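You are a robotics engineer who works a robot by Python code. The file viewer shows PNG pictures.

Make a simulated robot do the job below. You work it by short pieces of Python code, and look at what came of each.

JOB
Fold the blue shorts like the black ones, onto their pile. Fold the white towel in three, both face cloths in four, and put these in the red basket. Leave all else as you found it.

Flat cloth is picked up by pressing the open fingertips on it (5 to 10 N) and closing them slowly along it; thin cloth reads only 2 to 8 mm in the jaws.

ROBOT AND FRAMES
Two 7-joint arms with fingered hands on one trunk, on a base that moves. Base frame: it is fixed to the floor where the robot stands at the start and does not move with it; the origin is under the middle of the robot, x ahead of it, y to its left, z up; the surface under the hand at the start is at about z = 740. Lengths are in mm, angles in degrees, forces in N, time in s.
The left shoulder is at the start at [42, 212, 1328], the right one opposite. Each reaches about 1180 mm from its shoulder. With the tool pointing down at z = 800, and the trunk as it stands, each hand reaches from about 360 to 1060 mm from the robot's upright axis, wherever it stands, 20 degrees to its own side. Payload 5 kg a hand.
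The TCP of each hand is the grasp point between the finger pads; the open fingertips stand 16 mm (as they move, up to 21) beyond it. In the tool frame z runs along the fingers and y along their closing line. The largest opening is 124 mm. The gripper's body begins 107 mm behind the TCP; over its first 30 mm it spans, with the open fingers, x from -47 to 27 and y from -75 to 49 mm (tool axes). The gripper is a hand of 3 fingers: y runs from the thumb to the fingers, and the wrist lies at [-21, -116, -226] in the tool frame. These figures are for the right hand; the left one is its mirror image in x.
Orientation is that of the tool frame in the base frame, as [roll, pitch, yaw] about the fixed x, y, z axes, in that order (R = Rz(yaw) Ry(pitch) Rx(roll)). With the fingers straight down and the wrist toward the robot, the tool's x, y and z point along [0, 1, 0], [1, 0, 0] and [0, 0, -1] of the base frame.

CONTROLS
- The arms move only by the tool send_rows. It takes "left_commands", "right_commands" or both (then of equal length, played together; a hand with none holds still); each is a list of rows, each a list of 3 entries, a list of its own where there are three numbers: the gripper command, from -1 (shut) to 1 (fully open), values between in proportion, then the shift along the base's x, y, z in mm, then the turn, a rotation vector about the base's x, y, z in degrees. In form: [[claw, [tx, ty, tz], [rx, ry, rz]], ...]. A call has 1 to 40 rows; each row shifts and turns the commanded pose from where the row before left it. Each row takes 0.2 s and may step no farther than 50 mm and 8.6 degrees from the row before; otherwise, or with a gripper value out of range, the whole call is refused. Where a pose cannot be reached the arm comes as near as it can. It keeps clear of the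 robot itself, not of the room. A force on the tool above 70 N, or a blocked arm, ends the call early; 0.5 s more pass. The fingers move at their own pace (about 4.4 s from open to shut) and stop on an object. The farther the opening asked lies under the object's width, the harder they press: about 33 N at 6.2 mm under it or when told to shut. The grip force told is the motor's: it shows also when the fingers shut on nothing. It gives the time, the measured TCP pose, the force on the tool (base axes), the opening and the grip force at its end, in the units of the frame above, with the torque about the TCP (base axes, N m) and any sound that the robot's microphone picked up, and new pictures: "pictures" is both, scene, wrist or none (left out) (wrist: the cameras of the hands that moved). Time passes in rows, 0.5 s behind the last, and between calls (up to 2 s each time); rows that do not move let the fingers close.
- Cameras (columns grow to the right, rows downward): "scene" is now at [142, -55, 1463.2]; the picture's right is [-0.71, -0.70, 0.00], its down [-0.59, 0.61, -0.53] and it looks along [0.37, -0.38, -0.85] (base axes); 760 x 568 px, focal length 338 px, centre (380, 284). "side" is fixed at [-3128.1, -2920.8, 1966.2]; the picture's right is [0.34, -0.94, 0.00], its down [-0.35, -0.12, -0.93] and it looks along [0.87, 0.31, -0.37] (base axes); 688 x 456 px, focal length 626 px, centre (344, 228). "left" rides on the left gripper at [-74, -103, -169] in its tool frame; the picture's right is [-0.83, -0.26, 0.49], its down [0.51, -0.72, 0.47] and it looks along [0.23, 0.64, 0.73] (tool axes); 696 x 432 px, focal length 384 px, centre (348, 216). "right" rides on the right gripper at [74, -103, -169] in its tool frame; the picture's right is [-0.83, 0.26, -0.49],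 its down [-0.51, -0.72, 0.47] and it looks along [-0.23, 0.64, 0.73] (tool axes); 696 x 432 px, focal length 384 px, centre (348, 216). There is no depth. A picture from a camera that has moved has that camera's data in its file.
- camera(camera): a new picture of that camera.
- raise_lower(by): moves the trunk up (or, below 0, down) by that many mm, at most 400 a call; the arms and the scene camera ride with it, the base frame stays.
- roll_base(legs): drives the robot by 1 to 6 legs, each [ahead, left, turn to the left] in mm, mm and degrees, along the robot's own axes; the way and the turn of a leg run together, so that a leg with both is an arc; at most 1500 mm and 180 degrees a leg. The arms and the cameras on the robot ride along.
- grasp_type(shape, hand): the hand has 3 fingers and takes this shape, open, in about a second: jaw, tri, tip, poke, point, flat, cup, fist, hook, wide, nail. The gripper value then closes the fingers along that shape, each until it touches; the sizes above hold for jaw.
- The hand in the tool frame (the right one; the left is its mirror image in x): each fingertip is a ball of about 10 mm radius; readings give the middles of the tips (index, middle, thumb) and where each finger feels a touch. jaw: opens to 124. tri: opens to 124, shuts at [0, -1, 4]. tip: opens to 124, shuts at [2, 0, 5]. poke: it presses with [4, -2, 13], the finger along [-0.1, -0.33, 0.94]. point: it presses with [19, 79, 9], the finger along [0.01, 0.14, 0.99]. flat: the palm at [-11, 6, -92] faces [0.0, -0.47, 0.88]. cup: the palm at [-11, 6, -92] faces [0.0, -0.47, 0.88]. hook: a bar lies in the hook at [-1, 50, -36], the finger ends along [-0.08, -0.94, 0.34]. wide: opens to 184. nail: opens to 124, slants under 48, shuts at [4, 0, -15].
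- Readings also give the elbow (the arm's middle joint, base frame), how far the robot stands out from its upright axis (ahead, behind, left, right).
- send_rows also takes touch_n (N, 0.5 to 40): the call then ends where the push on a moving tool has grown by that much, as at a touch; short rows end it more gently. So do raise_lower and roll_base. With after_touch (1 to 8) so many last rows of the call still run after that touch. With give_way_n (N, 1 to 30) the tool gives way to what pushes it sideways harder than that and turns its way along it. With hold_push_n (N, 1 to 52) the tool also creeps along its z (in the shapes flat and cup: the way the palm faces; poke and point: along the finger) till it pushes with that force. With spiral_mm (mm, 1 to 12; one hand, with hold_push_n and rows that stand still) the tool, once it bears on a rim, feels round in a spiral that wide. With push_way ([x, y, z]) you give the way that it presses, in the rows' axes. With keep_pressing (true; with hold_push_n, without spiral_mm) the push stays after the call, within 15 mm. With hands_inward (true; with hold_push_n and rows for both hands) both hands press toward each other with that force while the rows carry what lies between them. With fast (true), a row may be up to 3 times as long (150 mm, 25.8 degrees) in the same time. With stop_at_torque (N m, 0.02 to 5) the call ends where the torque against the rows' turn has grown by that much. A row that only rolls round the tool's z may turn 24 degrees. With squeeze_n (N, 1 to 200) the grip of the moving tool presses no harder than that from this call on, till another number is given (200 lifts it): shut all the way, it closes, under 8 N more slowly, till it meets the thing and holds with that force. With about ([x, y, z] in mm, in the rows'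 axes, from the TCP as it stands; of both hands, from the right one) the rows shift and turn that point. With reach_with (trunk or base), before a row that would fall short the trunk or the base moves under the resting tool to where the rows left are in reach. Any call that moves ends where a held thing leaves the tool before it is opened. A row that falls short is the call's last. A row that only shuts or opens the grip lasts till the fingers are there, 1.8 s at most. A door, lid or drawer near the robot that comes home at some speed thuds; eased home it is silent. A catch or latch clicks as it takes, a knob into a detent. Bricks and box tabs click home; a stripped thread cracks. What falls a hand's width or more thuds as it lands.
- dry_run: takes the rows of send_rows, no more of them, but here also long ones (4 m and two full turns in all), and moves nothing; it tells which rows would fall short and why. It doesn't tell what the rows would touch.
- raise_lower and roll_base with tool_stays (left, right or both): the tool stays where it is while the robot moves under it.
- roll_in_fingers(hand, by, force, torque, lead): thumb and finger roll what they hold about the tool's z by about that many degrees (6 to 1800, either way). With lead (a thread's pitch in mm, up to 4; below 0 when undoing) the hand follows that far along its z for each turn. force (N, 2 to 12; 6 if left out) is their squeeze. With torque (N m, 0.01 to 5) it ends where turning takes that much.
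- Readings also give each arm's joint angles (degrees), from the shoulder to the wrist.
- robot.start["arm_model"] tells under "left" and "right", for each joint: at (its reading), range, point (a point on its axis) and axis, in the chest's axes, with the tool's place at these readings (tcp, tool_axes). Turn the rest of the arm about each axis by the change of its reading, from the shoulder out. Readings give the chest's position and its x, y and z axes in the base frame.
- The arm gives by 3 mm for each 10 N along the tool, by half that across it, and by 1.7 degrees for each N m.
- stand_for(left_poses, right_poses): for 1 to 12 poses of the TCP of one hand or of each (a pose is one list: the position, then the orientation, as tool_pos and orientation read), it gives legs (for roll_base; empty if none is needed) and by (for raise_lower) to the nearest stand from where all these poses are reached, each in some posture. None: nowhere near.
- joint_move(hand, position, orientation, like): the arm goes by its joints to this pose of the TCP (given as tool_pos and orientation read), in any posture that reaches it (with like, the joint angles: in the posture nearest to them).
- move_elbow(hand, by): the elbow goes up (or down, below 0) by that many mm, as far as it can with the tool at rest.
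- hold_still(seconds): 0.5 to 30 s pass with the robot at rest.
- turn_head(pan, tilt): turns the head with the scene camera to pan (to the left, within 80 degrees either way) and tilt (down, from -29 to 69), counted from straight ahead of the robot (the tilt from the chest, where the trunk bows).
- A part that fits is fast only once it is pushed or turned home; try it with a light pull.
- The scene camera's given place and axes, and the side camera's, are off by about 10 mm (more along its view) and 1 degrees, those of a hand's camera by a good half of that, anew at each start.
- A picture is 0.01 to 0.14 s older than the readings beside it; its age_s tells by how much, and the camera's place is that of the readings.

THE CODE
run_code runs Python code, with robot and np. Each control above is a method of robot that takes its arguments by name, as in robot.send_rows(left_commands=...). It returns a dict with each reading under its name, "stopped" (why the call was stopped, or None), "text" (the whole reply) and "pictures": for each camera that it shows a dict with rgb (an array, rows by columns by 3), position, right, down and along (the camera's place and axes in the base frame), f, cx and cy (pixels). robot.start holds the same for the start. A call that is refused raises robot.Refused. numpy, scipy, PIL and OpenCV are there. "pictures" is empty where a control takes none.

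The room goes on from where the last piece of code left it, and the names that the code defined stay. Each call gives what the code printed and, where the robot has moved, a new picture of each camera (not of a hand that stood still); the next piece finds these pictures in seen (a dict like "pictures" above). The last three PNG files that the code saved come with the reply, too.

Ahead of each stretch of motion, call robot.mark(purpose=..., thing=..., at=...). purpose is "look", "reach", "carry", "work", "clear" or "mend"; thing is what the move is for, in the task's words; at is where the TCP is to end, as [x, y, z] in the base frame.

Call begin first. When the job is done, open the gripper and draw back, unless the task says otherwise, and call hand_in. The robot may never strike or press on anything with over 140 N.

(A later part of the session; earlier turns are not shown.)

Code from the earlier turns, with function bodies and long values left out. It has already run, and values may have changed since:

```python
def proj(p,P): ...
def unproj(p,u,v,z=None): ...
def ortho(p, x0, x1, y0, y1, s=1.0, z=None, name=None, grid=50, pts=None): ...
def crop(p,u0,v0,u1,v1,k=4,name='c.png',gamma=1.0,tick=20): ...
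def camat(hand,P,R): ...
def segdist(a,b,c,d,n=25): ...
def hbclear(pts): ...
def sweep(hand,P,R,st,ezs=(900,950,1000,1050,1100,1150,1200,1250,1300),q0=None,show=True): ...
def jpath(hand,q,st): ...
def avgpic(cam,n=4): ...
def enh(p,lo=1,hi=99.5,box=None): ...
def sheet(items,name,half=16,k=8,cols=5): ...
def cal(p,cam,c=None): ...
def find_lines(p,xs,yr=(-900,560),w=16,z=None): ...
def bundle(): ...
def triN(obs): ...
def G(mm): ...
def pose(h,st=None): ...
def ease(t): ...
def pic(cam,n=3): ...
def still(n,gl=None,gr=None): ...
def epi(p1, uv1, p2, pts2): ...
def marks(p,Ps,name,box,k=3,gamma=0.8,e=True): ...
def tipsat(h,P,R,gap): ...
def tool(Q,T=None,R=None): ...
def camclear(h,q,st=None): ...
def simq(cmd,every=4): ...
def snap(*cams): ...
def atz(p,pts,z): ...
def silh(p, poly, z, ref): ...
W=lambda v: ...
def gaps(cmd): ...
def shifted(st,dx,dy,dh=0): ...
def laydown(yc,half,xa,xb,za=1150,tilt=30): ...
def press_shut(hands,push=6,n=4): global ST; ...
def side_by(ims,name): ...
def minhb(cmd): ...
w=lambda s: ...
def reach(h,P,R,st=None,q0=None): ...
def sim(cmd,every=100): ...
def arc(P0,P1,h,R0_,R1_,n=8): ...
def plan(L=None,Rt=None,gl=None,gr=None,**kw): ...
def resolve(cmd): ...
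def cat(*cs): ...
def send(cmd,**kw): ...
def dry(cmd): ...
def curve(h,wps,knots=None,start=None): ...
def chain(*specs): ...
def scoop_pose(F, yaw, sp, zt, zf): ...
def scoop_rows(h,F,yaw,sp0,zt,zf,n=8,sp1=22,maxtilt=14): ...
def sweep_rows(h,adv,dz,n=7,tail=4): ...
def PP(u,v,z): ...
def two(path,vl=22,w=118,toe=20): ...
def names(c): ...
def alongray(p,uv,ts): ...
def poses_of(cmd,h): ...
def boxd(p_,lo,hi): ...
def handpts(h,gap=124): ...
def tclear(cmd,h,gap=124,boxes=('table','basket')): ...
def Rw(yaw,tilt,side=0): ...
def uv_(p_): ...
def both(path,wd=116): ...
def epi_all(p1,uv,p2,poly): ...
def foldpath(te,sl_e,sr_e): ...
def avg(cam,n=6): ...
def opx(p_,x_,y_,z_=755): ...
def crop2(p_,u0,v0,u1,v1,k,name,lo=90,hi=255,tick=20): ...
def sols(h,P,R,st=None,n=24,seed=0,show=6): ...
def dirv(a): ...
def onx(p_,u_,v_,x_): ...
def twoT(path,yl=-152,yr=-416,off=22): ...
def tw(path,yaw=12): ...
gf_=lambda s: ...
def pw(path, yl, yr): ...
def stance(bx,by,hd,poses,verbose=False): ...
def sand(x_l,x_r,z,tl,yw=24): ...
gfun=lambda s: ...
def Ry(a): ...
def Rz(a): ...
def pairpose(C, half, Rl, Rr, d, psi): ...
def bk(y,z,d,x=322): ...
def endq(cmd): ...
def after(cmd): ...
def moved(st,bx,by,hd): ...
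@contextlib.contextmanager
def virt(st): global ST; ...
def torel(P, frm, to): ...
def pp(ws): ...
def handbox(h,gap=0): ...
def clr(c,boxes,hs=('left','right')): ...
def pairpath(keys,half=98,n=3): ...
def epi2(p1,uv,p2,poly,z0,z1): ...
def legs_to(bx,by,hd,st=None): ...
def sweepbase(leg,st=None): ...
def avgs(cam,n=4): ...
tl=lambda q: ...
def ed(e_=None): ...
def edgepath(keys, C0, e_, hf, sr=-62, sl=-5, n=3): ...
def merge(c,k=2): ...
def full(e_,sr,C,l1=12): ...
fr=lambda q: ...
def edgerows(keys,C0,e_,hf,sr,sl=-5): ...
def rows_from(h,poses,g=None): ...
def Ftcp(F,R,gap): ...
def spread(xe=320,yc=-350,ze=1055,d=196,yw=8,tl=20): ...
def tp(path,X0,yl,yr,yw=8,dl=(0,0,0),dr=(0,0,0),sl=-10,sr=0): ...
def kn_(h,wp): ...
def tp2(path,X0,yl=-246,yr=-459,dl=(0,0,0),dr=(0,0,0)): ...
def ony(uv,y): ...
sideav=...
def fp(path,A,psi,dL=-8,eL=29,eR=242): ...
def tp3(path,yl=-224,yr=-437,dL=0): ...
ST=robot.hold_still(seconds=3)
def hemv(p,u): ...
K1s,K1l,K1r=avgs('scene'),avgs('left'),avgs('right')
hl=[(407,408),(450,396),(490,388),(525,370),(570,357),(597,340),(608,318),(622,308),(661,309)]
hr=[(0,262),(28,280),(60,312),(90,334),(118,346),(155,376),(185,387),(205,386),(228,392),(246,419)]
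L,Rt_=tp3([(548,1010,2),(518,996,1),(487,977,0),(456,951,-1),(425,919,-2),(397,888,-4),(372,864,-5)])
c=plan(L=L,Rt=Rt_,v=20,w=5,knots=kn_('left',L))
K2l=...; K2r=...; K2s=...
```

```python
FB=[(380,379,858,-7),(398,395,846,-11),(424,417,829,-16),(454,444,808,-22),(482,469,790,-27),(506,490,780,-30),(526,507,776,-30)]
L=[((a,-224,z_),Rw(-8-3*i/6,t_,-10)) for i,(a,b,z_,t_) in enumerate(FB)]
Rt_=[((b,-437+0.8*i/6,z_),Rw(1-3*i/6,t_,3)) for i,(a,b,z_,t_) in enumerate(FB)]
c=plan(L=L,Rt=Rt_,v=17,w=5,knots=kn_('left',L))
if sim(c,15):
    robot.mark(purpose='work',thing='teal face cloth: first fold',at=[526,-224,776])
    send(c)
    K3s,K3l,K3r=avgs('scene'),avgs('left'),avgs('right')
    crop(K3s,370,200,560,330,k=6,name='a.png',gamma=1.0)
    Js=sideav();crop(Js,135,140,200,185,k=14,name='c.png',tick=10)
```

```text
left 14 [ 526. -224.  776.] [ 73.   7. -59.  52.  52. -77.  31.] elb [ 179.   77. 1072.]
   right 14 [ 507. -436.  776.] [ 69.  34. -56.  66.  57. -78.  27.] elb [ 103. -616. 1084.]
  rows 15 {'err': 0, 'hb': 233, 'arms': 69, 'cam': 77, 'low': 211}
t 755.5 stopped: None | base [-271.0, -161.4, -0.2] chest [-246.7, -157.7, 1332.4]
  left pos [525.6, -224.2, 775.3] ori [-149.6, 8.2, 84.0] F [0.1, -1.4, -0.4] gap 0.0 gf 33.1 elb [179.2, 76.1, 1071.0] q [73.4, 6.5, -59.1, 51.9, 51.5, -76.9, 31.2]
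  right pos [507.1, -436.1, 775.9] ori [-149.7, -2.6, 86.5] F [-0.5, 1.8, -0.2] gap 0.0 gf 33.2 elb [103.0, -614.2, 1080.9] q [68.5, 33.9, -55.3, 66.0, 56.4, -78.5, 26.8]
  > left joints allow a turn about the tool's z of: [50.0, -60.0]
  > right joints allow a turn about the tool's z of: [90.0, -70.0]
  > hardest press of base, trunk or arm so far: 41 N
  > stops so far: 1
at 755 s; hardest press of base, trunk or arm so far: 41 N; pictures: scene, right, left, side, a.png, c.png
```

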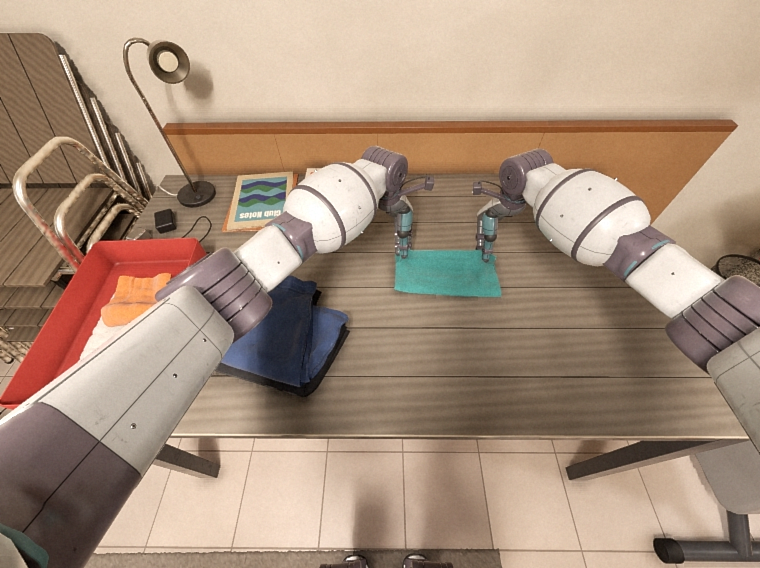

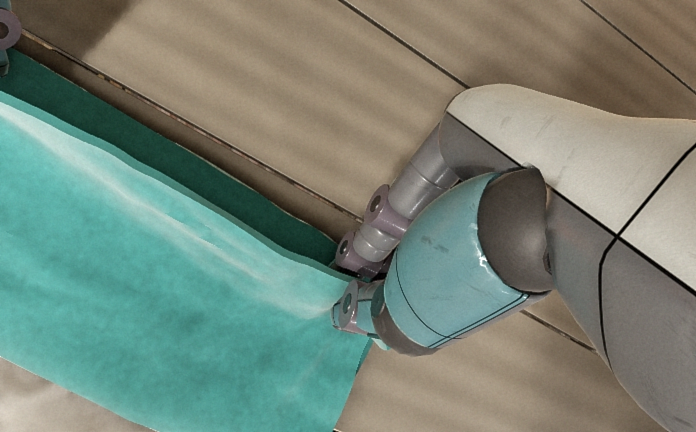

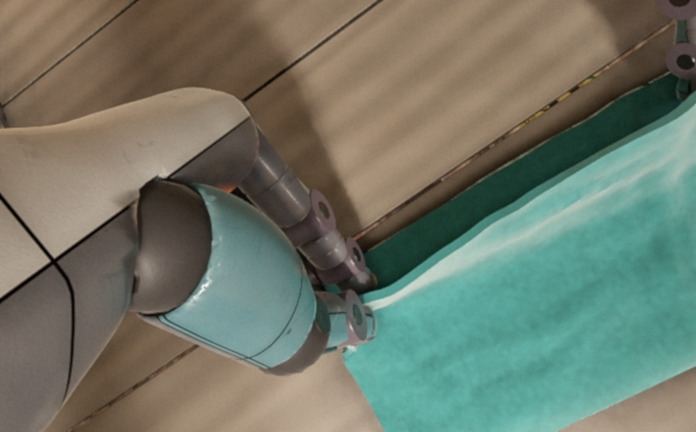

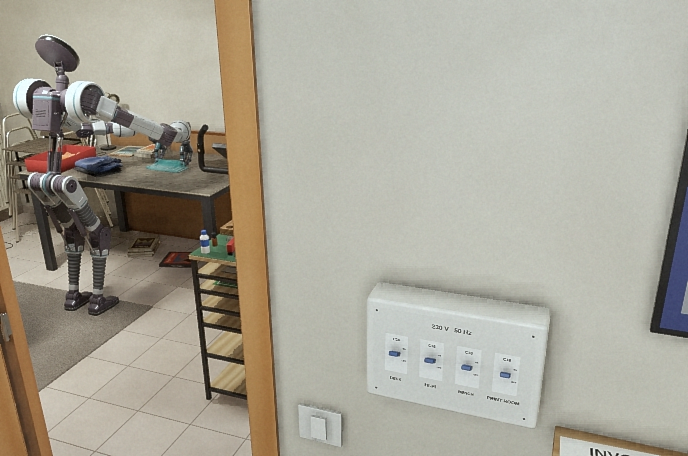

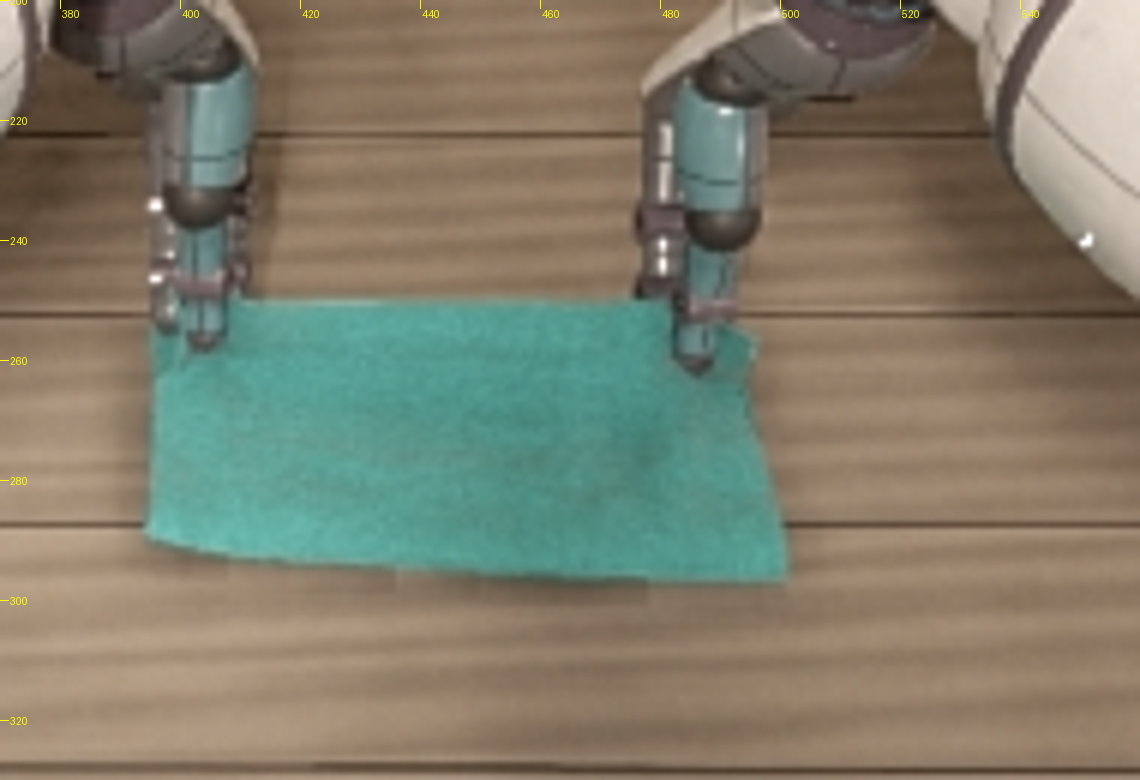

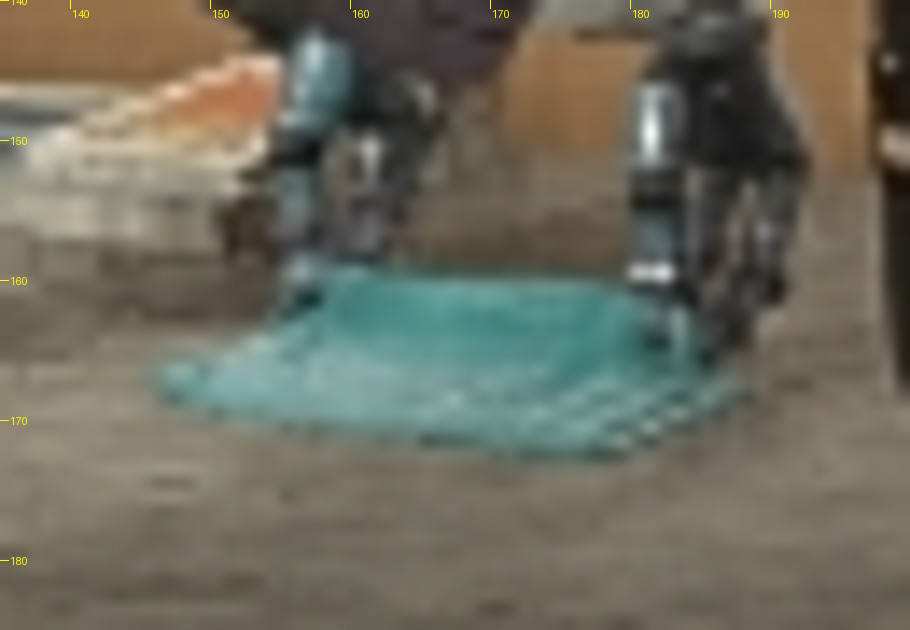

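```python
for uv in [(396,290),(410,293),(450,295.5),(480,296.5),(500,296.5)]: print('fold',unproj(K3s,*uv,746).round())
tl3=[(362,293),(400,282),(450,246),(500,212),(550,180),(600,150),(650,122),(690,94)]
for uv in [(412,250),(430,249.8),(450,250),(470,250.3),(480,250.5)]: print('top',epi2(K3s,uv,K3l,tl3,750,820))
for uv in [(370,250),(450,202),(540,148),(620,98),(665,74)]: print('hem',unproj(K3l,*uv,743).round())
for uv in [(15,50),(100,100),(200,160),(320,232)]: print('hem r',unproj(K3r,*uv,743).round())
for uv in [(130,150),(200,190),(280,245)]: print('top r',epi2(K3r,(uv[0],uv[1]+12),K3l,tl3,750,820))
```

```text
fold [ 416. -198.  746.]
fold [ 406. -234.  746.]
fold [ 396. -336.  746.]
fold [ 391. -412.  746.]
fold [ 390. -464.  746.]
top ([518.0, -244.0, 788.0], np.float64(0.2))
top ([515.0, -292.0, 790.0], np.float64(0.3))
top ([513.0, -345.0, 790.0], np.float64(0.1))
top ([509.0, -398.0, 792.0], np.float64(0.3))
top ([515.0, -427.0, 784.0], np.float64(23.4))
hem [ 539. -249.  743.]
hem [ 535. -306.  743.]
hem [ 531. -367.  743.]
hem [ 528. -420.  743.]
hem [ 524. -447.  743.]
hem r [ 540. -221.  743.]
hem r [ 537. -267.  743.]
hem r [ 534. -327.  743.]
hem r [ 528. -408.  743.]
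top r ([514.0, -301.0, 758.0], np.float64(0.0))
top r ([512.0, -340.0, 750.0], np.float64(2.0))
top r ([504.0, -393.0, 750.0], np.float64(10.3))
at 755 s; hardest press of base, trunk or arm so far: 41 N; pictures: none, as the robot has not moved
```

```python
Pl,Rl_=pose('left');Pr,Rr_=pose('right')
rows=lambda:[[G(12),[1,0,2],[0,0,0]],[G(22),[2,0,3],[0,0,0]],[G(24),[2,0,1],[0,0,0]],[G(24),[8,0,3],[0,0,0]],[G(24),[12,0,6],[0,0,0]],[G(24),[14,0,14],[0,0,0]]]
c1={'left_commands':rows(),'right_commands':rows()}
```

```text
at 755 s; hardest press of base, trunk or arm so far: 41 N; pictures: none, as the robot has not moved
```

```python
Lw=[((565,-232,850),Rw(-25,-22,-6)),((520,-285,885),Rw(-65,-8,-2)),((462,-328,862),Rw(-94,0,0))]
Rw_=[((548,-465,860),Rw(3,-22,3)),((515,-535,920),Rw(12,-8,3)),((450,-590,960),Rw(20,8,0))]
c=chain(c1,dict(L=Lw,Rt=Rw_,gl=lambda s:G(24+60*min(1,s*1.3)),gr=lambda s:G(24+100*min(1,s)),v=30,w=7.5))
ok=sim(c,4)
if ok:
    robot.mark(purpose='clear',thing='teal face cloth: let go after the first fold',at=(Pl+[39,0,29]).round().tolist())
    n1=len(c1['left_commands'])
    send({k:v[:n1] for k,v in c.items()})
    robot.mark(purpose='reach',thing='teal face cloth: middle of the strip',at=[462,-328,862])
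    send({k:v[n1:] for k,v in c.items()})
    K4s,K4l,K4r=avgs('scene'),avgs('left'),avgs('right')
    ortho(K4s,360,580,-500,-170,3,z=746,name='a.png',grid=20)
    ortho(K4l,360,580,-500,-170,3,z=746,name='b.png',grid=20)
    ortho(K4r,360,580,-500,-170,3,z=746,name='c.png',grid=20)
```

```text
left 3 [ 539. -224.  784.] [ 75.   5. -59.  49.  52. -77.  30.] elb [ 186.   66. 1082.]
   right 3 [ 520. -436.  785.] [ 70.  33. -55.  64.  57. -79.  26.] elb [ 113. -606. 1087.]
   left 7 [ 565. -225.  815.] [ 78.   4. -58.  45.  53. -77.  25.] elb [ 200.   51. 1107.]
   right 7 [ 547. -440.  814.] [ 73.  32. -55.  61.  57. -79.  23.] elb [ 129. -597. 1103.]
   left 11 [ 561. -240.  862.] [ 78.   8. -60.  57.  55. -74.   9.] elb [ 200.   84. 1108.]
   right 11 [ 546. -476.  873.] [ 72.  40. -52.  73.  57. -76.  20.] elb [  95. -655. 1117.]
   left 15 [ 527. -279.  884.] [ 77.  10. -60.  66.  62. -71. -14.] elb [ 191.  103. 1095.]
   right 15 [ 513. -537.  922.] [ 66.  52. -47.  87.  62. -66.  13.] elb [  19. -733. 1134.]
   left 19 [ 479. -317.  872.] [ 73.   9. -59.  68.  73. -70. -42.] elb [ 178.   99. 1073.]
   right 19 [ 466. -580.  954.] [ 56.  65. -42.  98.  67. -50.   7.] elb [ -71. -794. 1167.]
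   left 22 [ 462. -328.  862.] [ 72.   9. -59.  68.  76. -71. -50.] elb [ 174.   94. 1065.]
   right 22 [ 450. -590.  960.] [ 53.  69. -41. 101.  68. -44.   6.] elb [ -97. -808. 1183.]
  rows 23 {'err': 0, 'hb': 188, 'arms': 67, 'cam': 41, 'low': 215}
t 757.3 stopped: None | base [-271.0, -161.4, -0.2] chest [-246.7, -157.6, 1331.9]
  left pos [564.6, -223.2, 804.9] ori [-149.5, 8.2, 84.0] F [0.5, -0.4, -0.6] gap 24.8 gf 0.1 elb [200.0, 43.8, 1106.0] q [78.1, 2.6, -57.4, 41.9, 52.9, -76.7, 26.0]
  right pos [545.6, -436.0, 804.9] ori [-149.7, -2.6, 86.6] F [-0.2, 0.3, 0.3] gap 23.7 gf 0.0 elb [133.0, -590.0, 1101.8] q [73.4, 30.8, -55.8, 58.9, 57.5, -79.5, 23.5]
  > left joints allow a turn about the tool's z of: [40.0, -40.0]
  > right joints allow a turn about the tool's z of: [80.0, -60.0]
  > hardest press of base, trunk or arm so far: 41 N
  > stops so far: 1
t 761.2 stopped: None | base [-271.0, -161.4, -0.2] chest [-246.9, -157.7, 1332.9]
  left pos [462.1, -328.1, 862.3] ori [-179.9, 0.0, -4.1] F [0.3, 0.0, -0.7] gap 84.4 gf 0.1 elb [173.9, 93.1, 1066.9] q [72.4, 8.7, -59.4, 67.9, 76.2, -70.8, -49.8]
  right pos [450.2, -589.9, 959.7] ori [171.9, 0.0, 110.2] F [0.2, 0.3, 0.3] gap 93.2 gf 0.1 elb [-98.1, -808.1, 1184.0] q [52.8, 69.0, -41.3, 101.0, 68.6, -44.2, 5.3]
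  > left joints allow a turn about the tool's z of: [70.0, -160.0]
  > right joints allow a turn about the tool's z of: [160.0, -170.0]
  > hardest press of base, trunk or arm so far: 41 N
  > stops so far: 1
at 762 s; hardest press of base, trunk or arm so far: 41 N; pictures: scene, right, left, side, a.png, b.png, c.png
```

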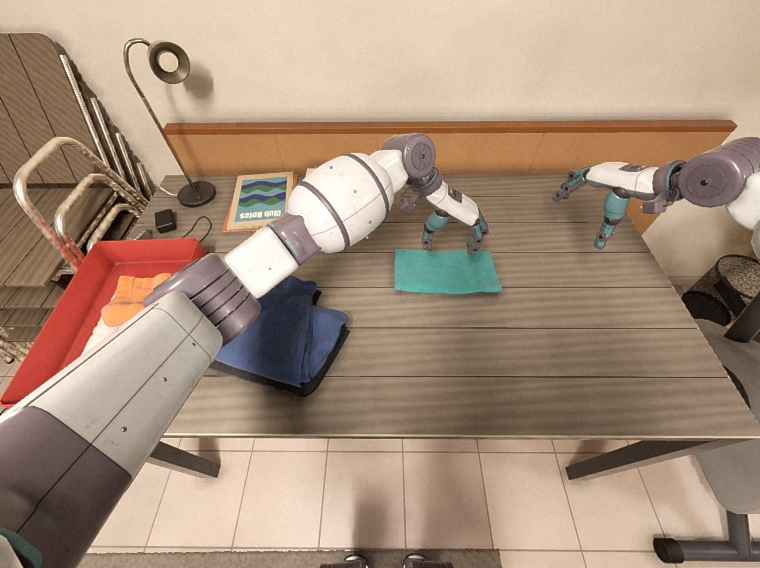

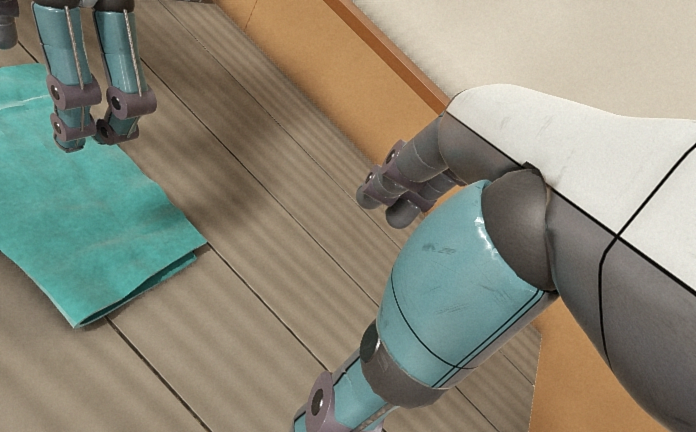

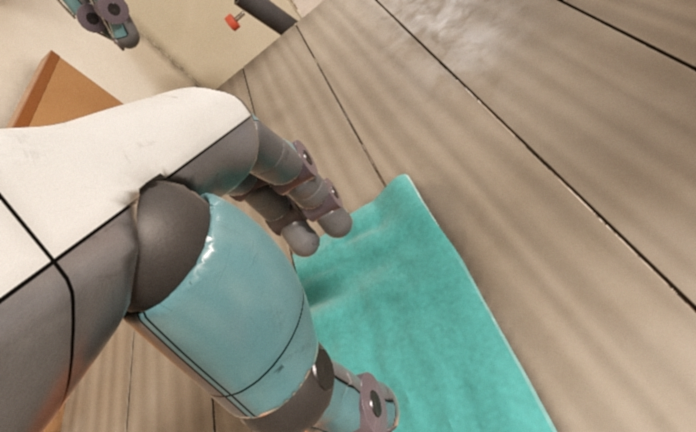

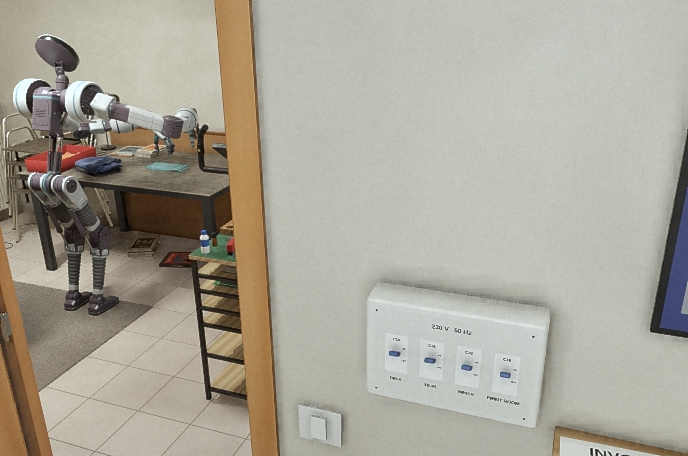

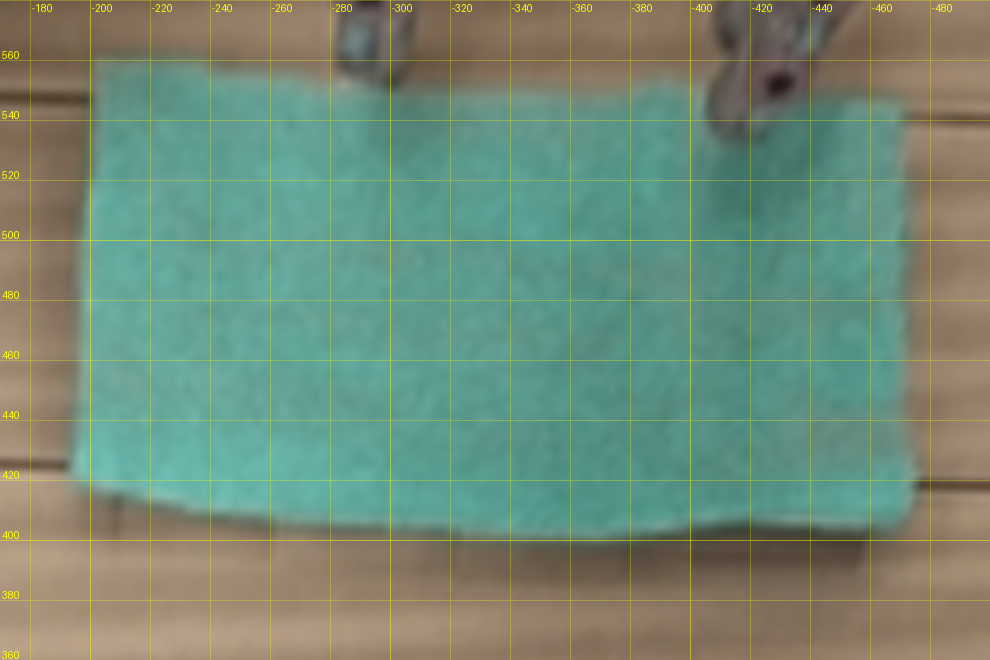

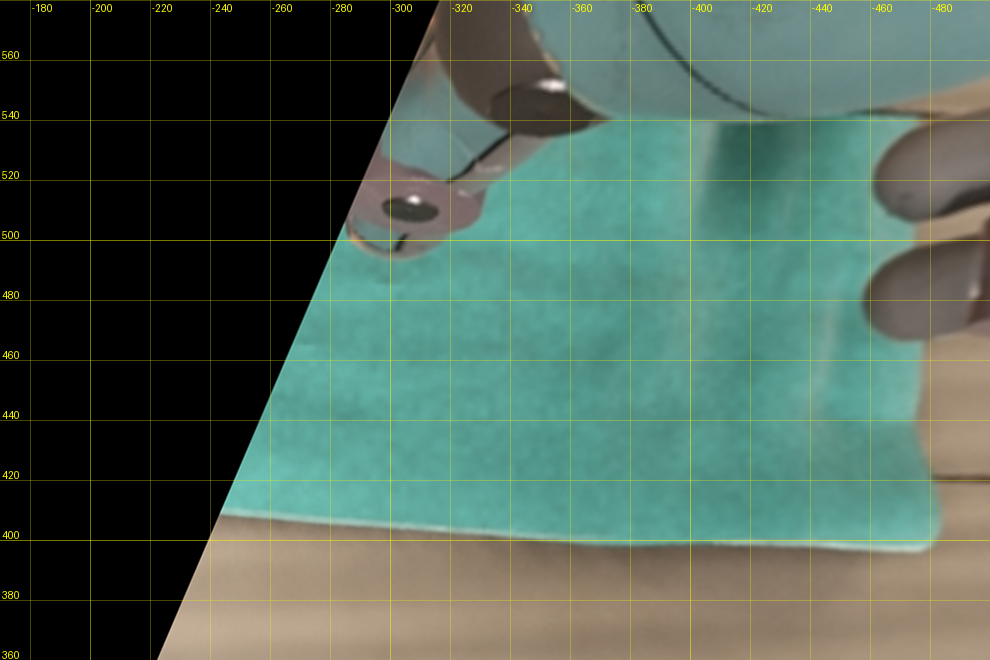

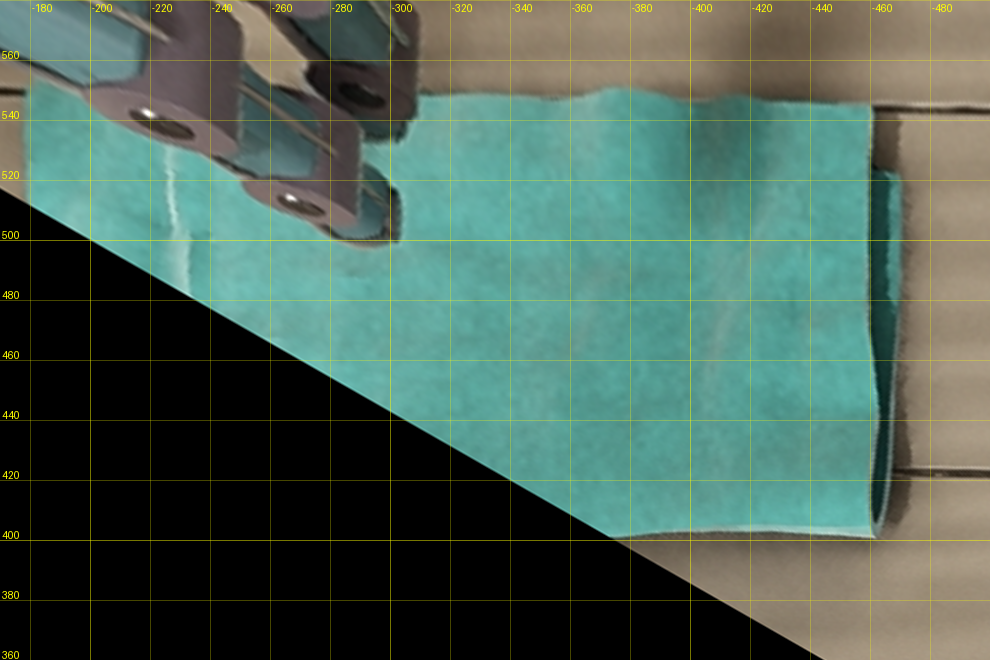

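```python
c=plan(L=[((464,-329,778),Rw(-92,0,0))],gl=G(84),v=30)
if sim(c,15):
    robot.mark(purpose='reach',thing='teal face cloth: middle of the strip',at=[464,-329,765])
    send(c)
    press_shut(['left'],7,n=6)
    K5s,K5l,K5r=avgs('scene'),avgs('left'),avgs('right')
    crop(K5s,380,220,520,320,k=8,name='a.png',gamma=1.0)
    crop(K5r,0,0,300,340,k=3,name='b.png',gamma=1.0)
```

```text
left 3 [ 464. -329.  778.] [ 69.   7. -60.  61.  75. -65. -55.] elb [ 157.   77. 1039.]
  rows 4 {'err': 0, 'hb': 188, 'arms': 190, 'cam': 43, 'low': 188}
t 762.8 stopped: None | base [-271.0, -161.4, -0.2] chest [-247.1, -157.7, 1332.9]
  left pos [463.8, -328.4, 777.6] ori [179.9, 0.0, -1.9] F [0.1, -0.3, -0.3] gap 84.4 gf 0.0 elb [156.8, 78.0, 1040.0] q [68.8, 6.8, -60.7, 60.9, 75.1, -64.5, -54.5]
  > left joints allow a turn about the tool's z of: [50.0, -190.0]
  > hardest press of base, trunk or arm so far: 41 N
  > stops so far: 1
t 768.9 stopped: None | base [-271.0, -161.4, -0.2] chest [-248.1, -157.6, 1332.7]
  left pos [462.8, -329.6, 759.4] ori [179.9, -0.1, -2.0] F [-1.5, -0.5, 7.5] gap 0.0 gf 33.4 elb [153.0, 70.8, 1033.9] q [67.9, 6.0, -60.6, 58.7, 74.9, -63.5, -56.4]
  > left joints allow a turn about the tool's z of: [40.0, -180.0]
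  > hardest press of base, trunk or arm so far: 41 N
  > stops so far: 1
  tips [[-9.8, 6.1, 5.0], [18.5, 5.0, 4.9], [2.4, -19.7, 3.1]]
at 769 s; hardest press of base, trunk or arm so far: 41 N; pictures: scene, left, side, a.png, b.png
```

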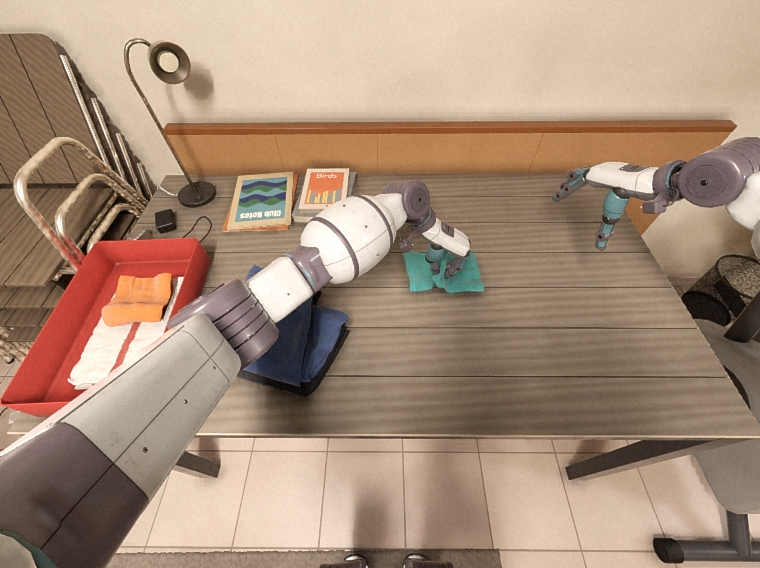

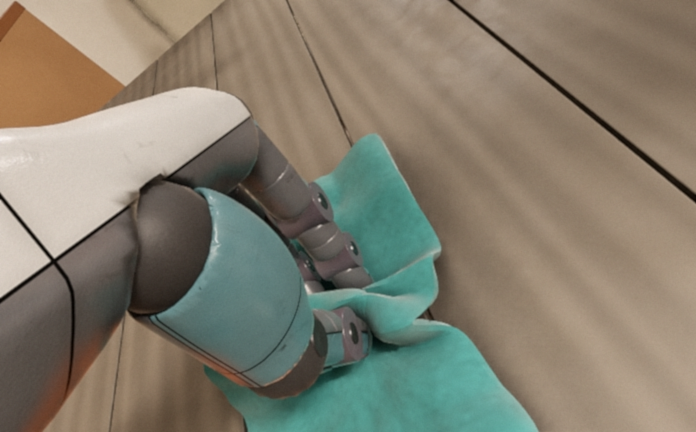

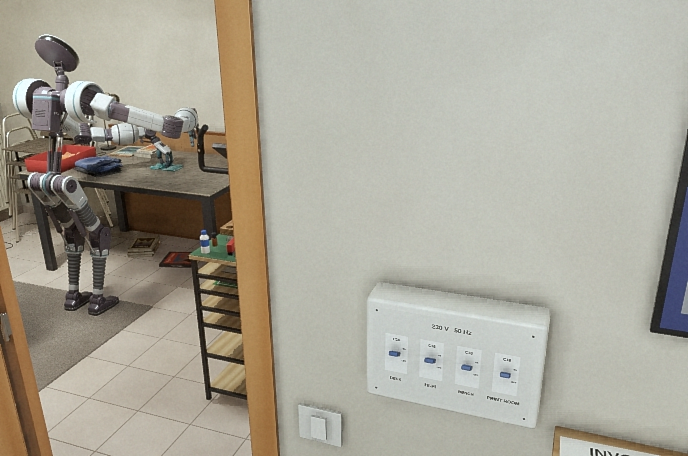

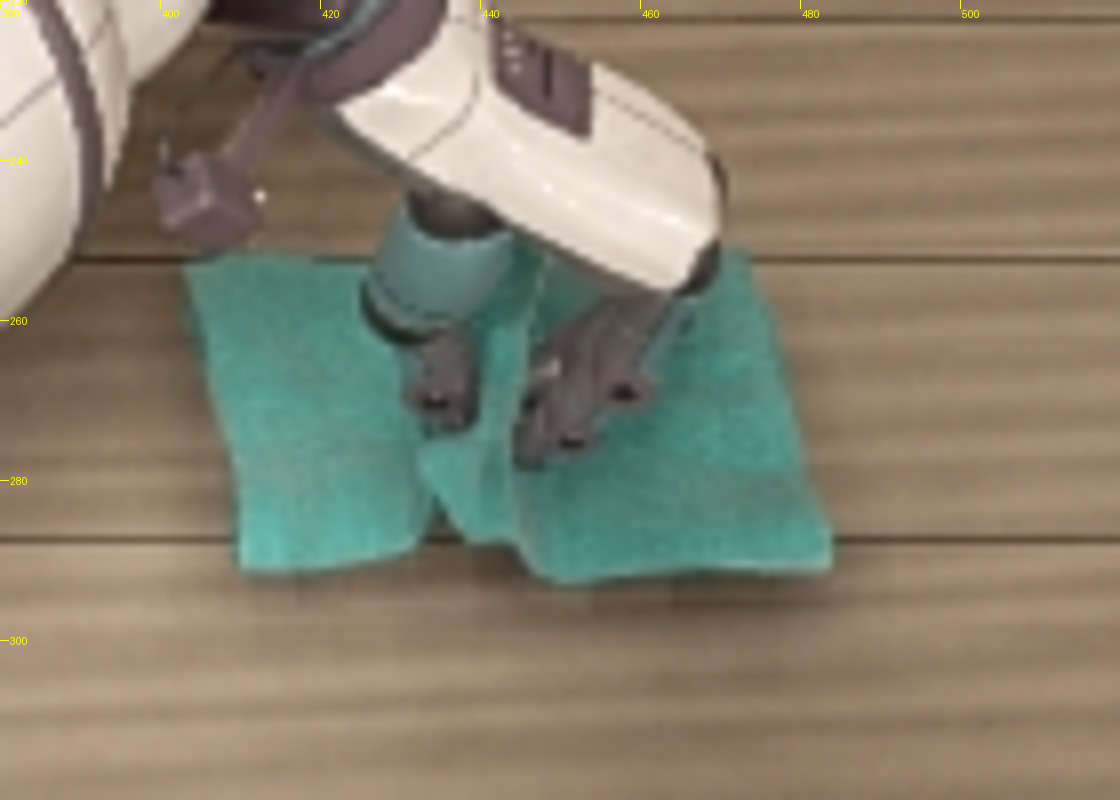

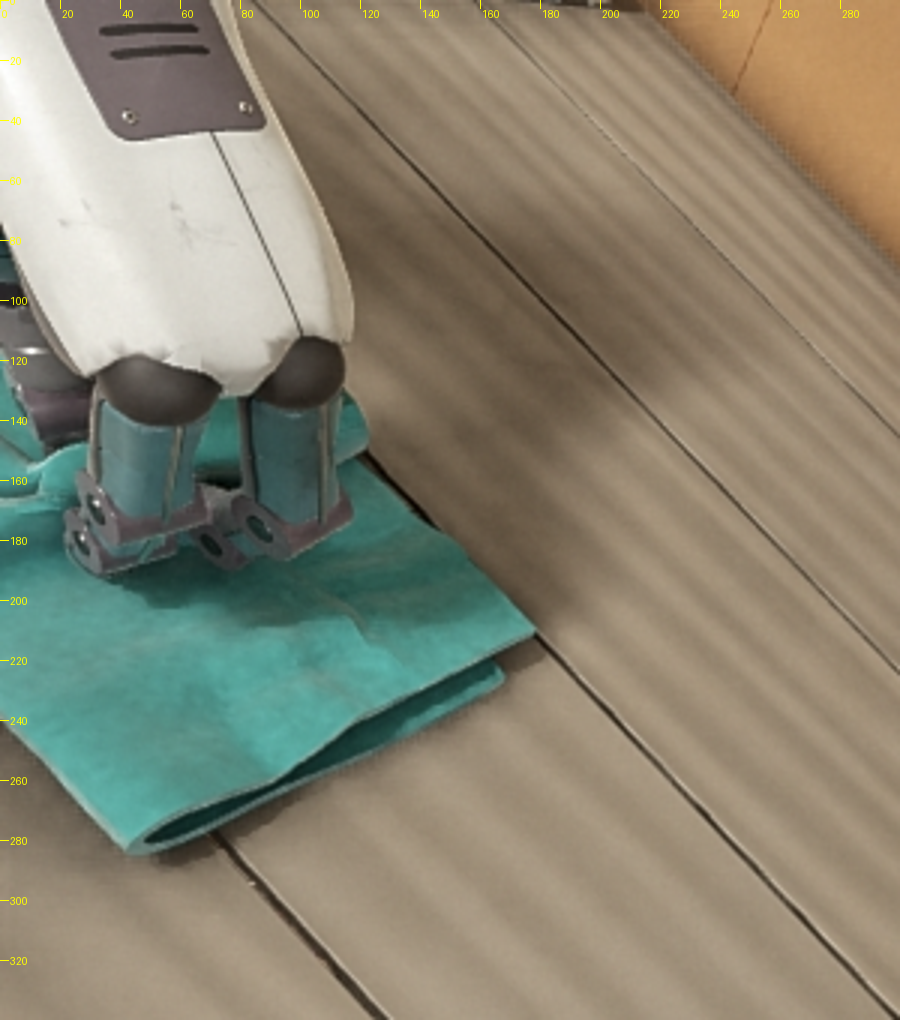

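```python
c=plan(L=[((462,-329,800),Rw(-92,0,0)),((455,-325,860),Rw(-90,0,0)),((440,-305,935),Rw(-82,0,0))],v=20)
if sim(c,15):
    robot.mark(purpose='work',thing='teal face cloth: second fold',at=[440,-305,935])
    send(c);print(ST['left_fingertips'])
    K6s,K6l,K6r=snap('scene','left','right')
    crop(K6s,380,190,520,310,k=8,name='a.png',gamma=1.0)
    crop(K6r,0,0,300,300,k=3,name='b.png',gamma=1.0)
    Js=sideav();crop(Js,130,120,200,185,k=14,name='c.png',tick=10)
```

```text
left 12 [ 440. -305.  935.] [ 73.  15. -58.  84.  70. -71. -28.] elb [ 168.  147. 1073.]
  rows 13 {'err': 0, 'hb': 189, 'arms': 191, 'cam': 48, 'low': 177}
t 772.0 stopped: None | base [-271.0, -161.4, -0.2] chest [-247.4, -157.7, 1332.7]
  left pos [441.0, -304.0, 930.9] ori [179.9, 0.1, 8.0] F [0.2, -0.5, -0.8] gap 0.0 gf 33.7 elb [167.1, 147.0, 1070.1] q [72.2, 15.1, -57.6, 83.5, 69.9, -71.3, -28.9]
  > left joints allow a turn about the tool's z of: [140.0, -120.0]
  > hardest press of base, trunk or arm so far: 41 N
  > stops so far: 1
[[-8.8, 3.8, 5.2], [10.1, 5.2, 7.0], [1.2, -20.0, 3.6]]
at 774 s; hardest press of base, trunk or arm so far: 41 N; pictures: scene, left, side, a.png, b.png, c.png
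```

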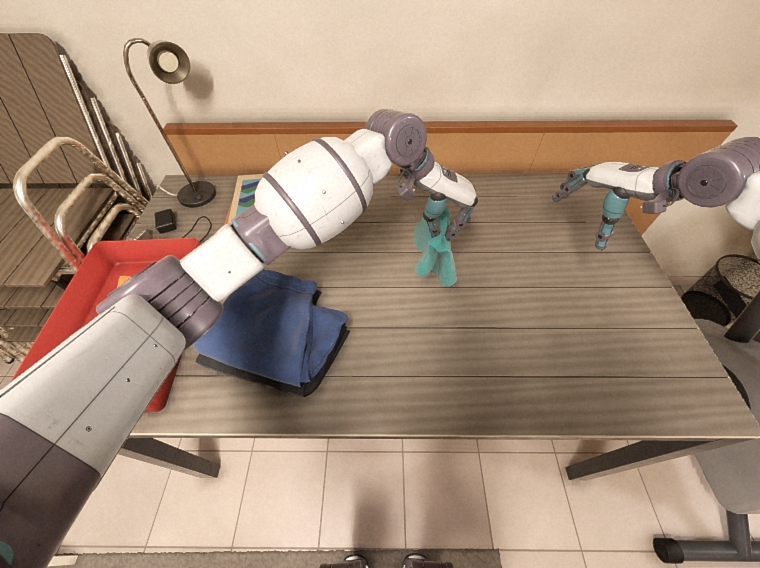

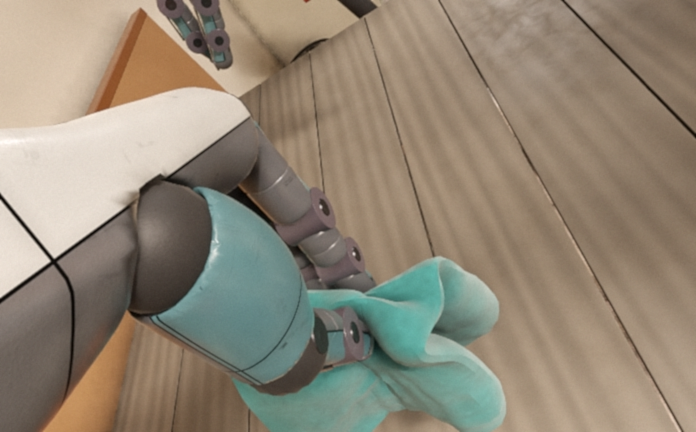

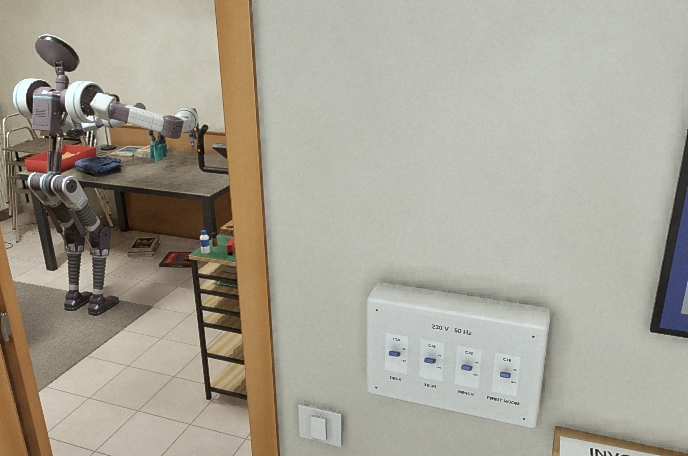

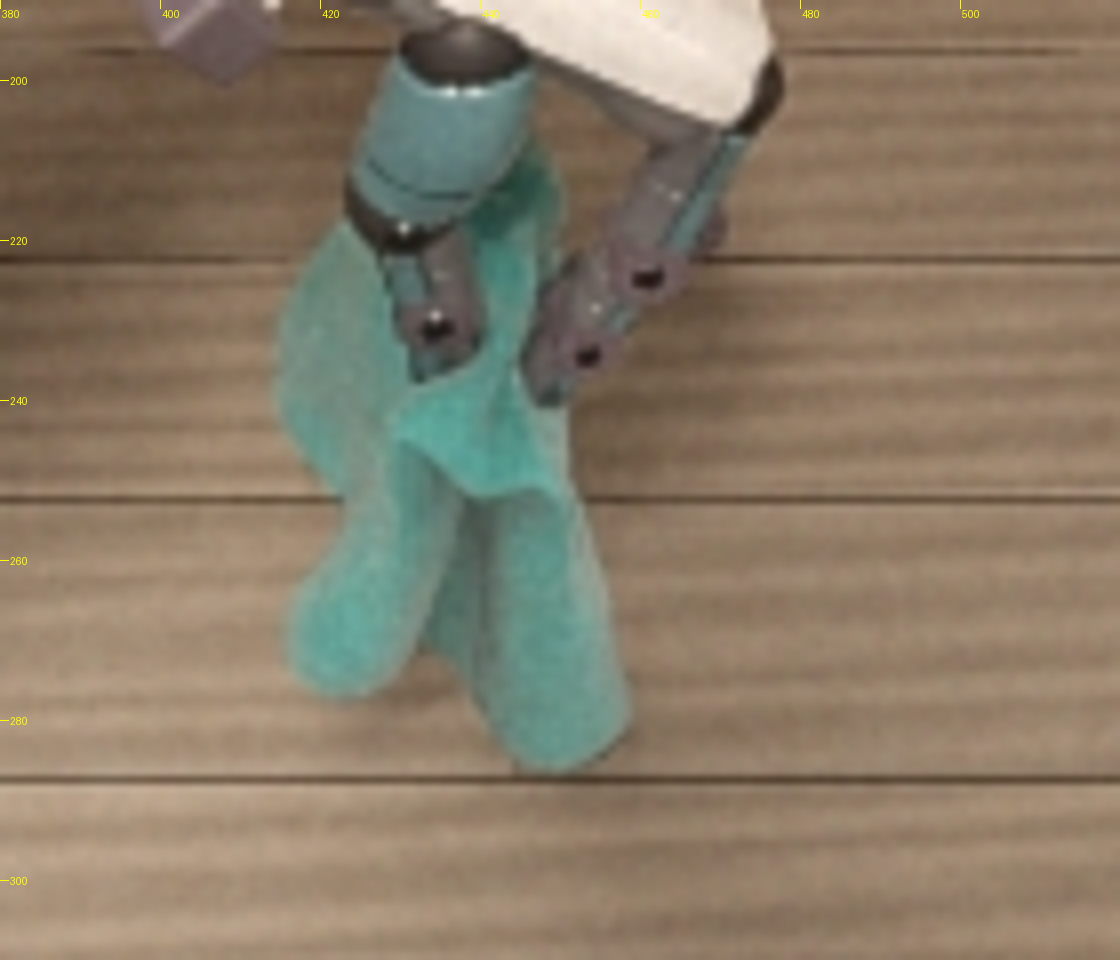

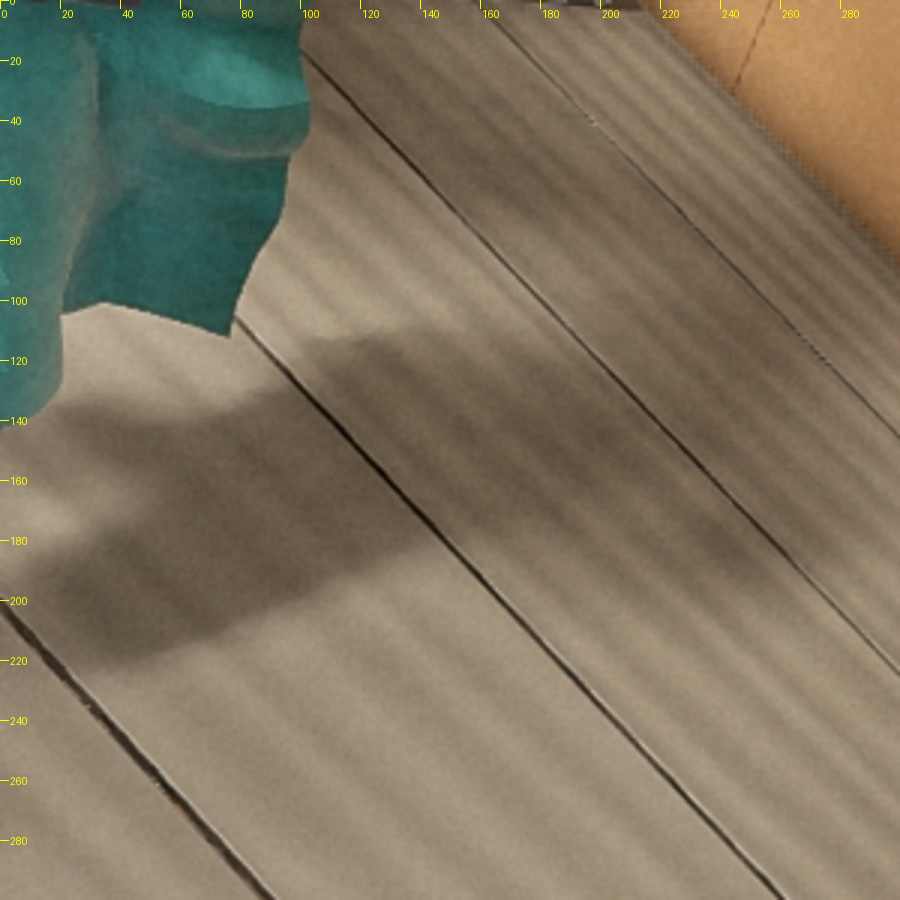

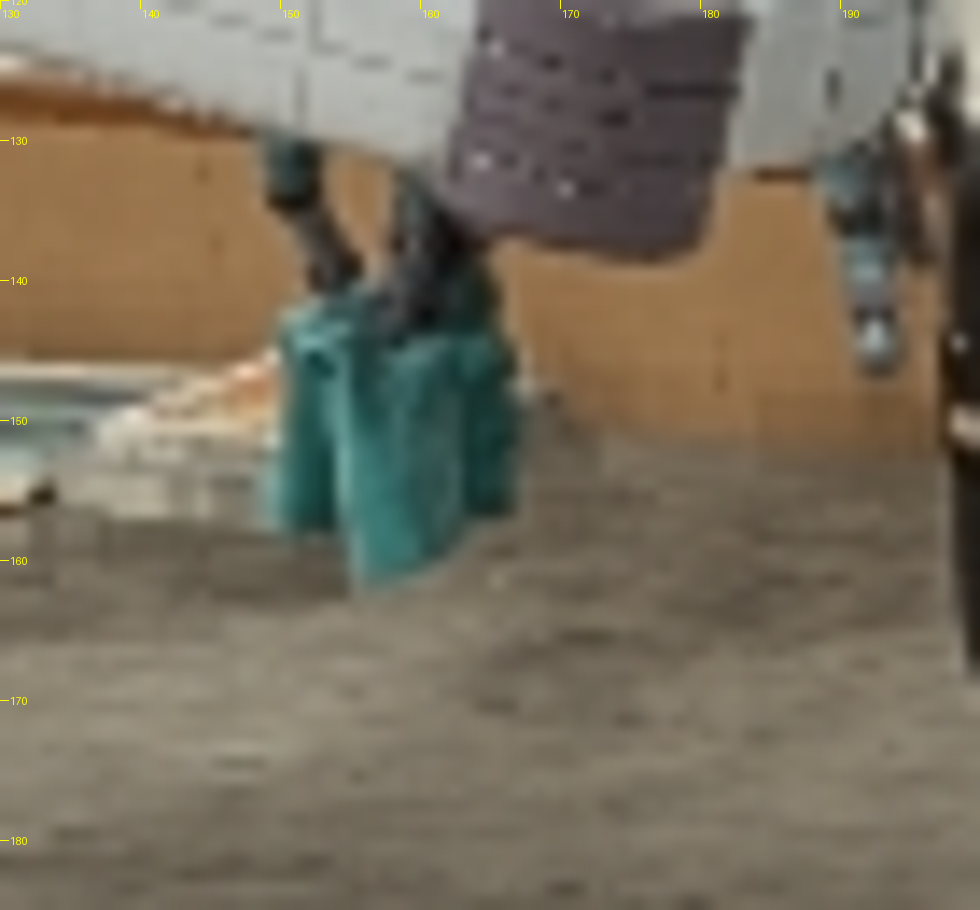

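```python
K7s,K7l,K7r=avgs('scene'),avgs('left'),avgs('right')
crop(K7l,220,230,530,432,k=4,name='a.png',gamma=1.2)
crop(K7s,405,200,475,295,k=11,name='b.png',gamma=1.2,tick=10)
crop(K7r,0,0,130,160,k=6,name='c.png',gamma=0.7,tick=10)
print(epi2(K7s,(450,286),K7r,[(0,143),(12,138),(20,128)],740,900))
print(epi2(K7s,(458,278),K7r,[(12,138),(20,128),(21,105)],740,900))
print(epi2(K7s,(450,286),K7l,[(470,345),(490,328),(499,308),(493,290)],740,900),epi2(K7s,(422,277),K7l,[(470,432),(500,425),(506,405),(497,378)],740,900))
for z_ in (790,800,810,820): print(unproj(K7r,76,112,z_).round(),proj(K7s,unproj(K7r,76,112,z_))[0].round())
```

```text
([409.0, -334.0, 770.0], np.float64(56.3))
([411.0, -349.0, 801.0], np.float64(50.0))
([374.0, -322.0, 818.0], np.float64(0.2)) ([391.0, -255.0, 834.0], np.float64(0.1))
[ 512. -293.  790.] [431. 251.]
[ 505. -302.  800.] [434. 250.]
[ 499. -310.  810.] [438. 249.]
[ 492. -319.  820.] [443. 248.]
at 774 s; hardest press of base, trunk or arm so far: 41 N; pictures: a.png, b.png, c.png
```

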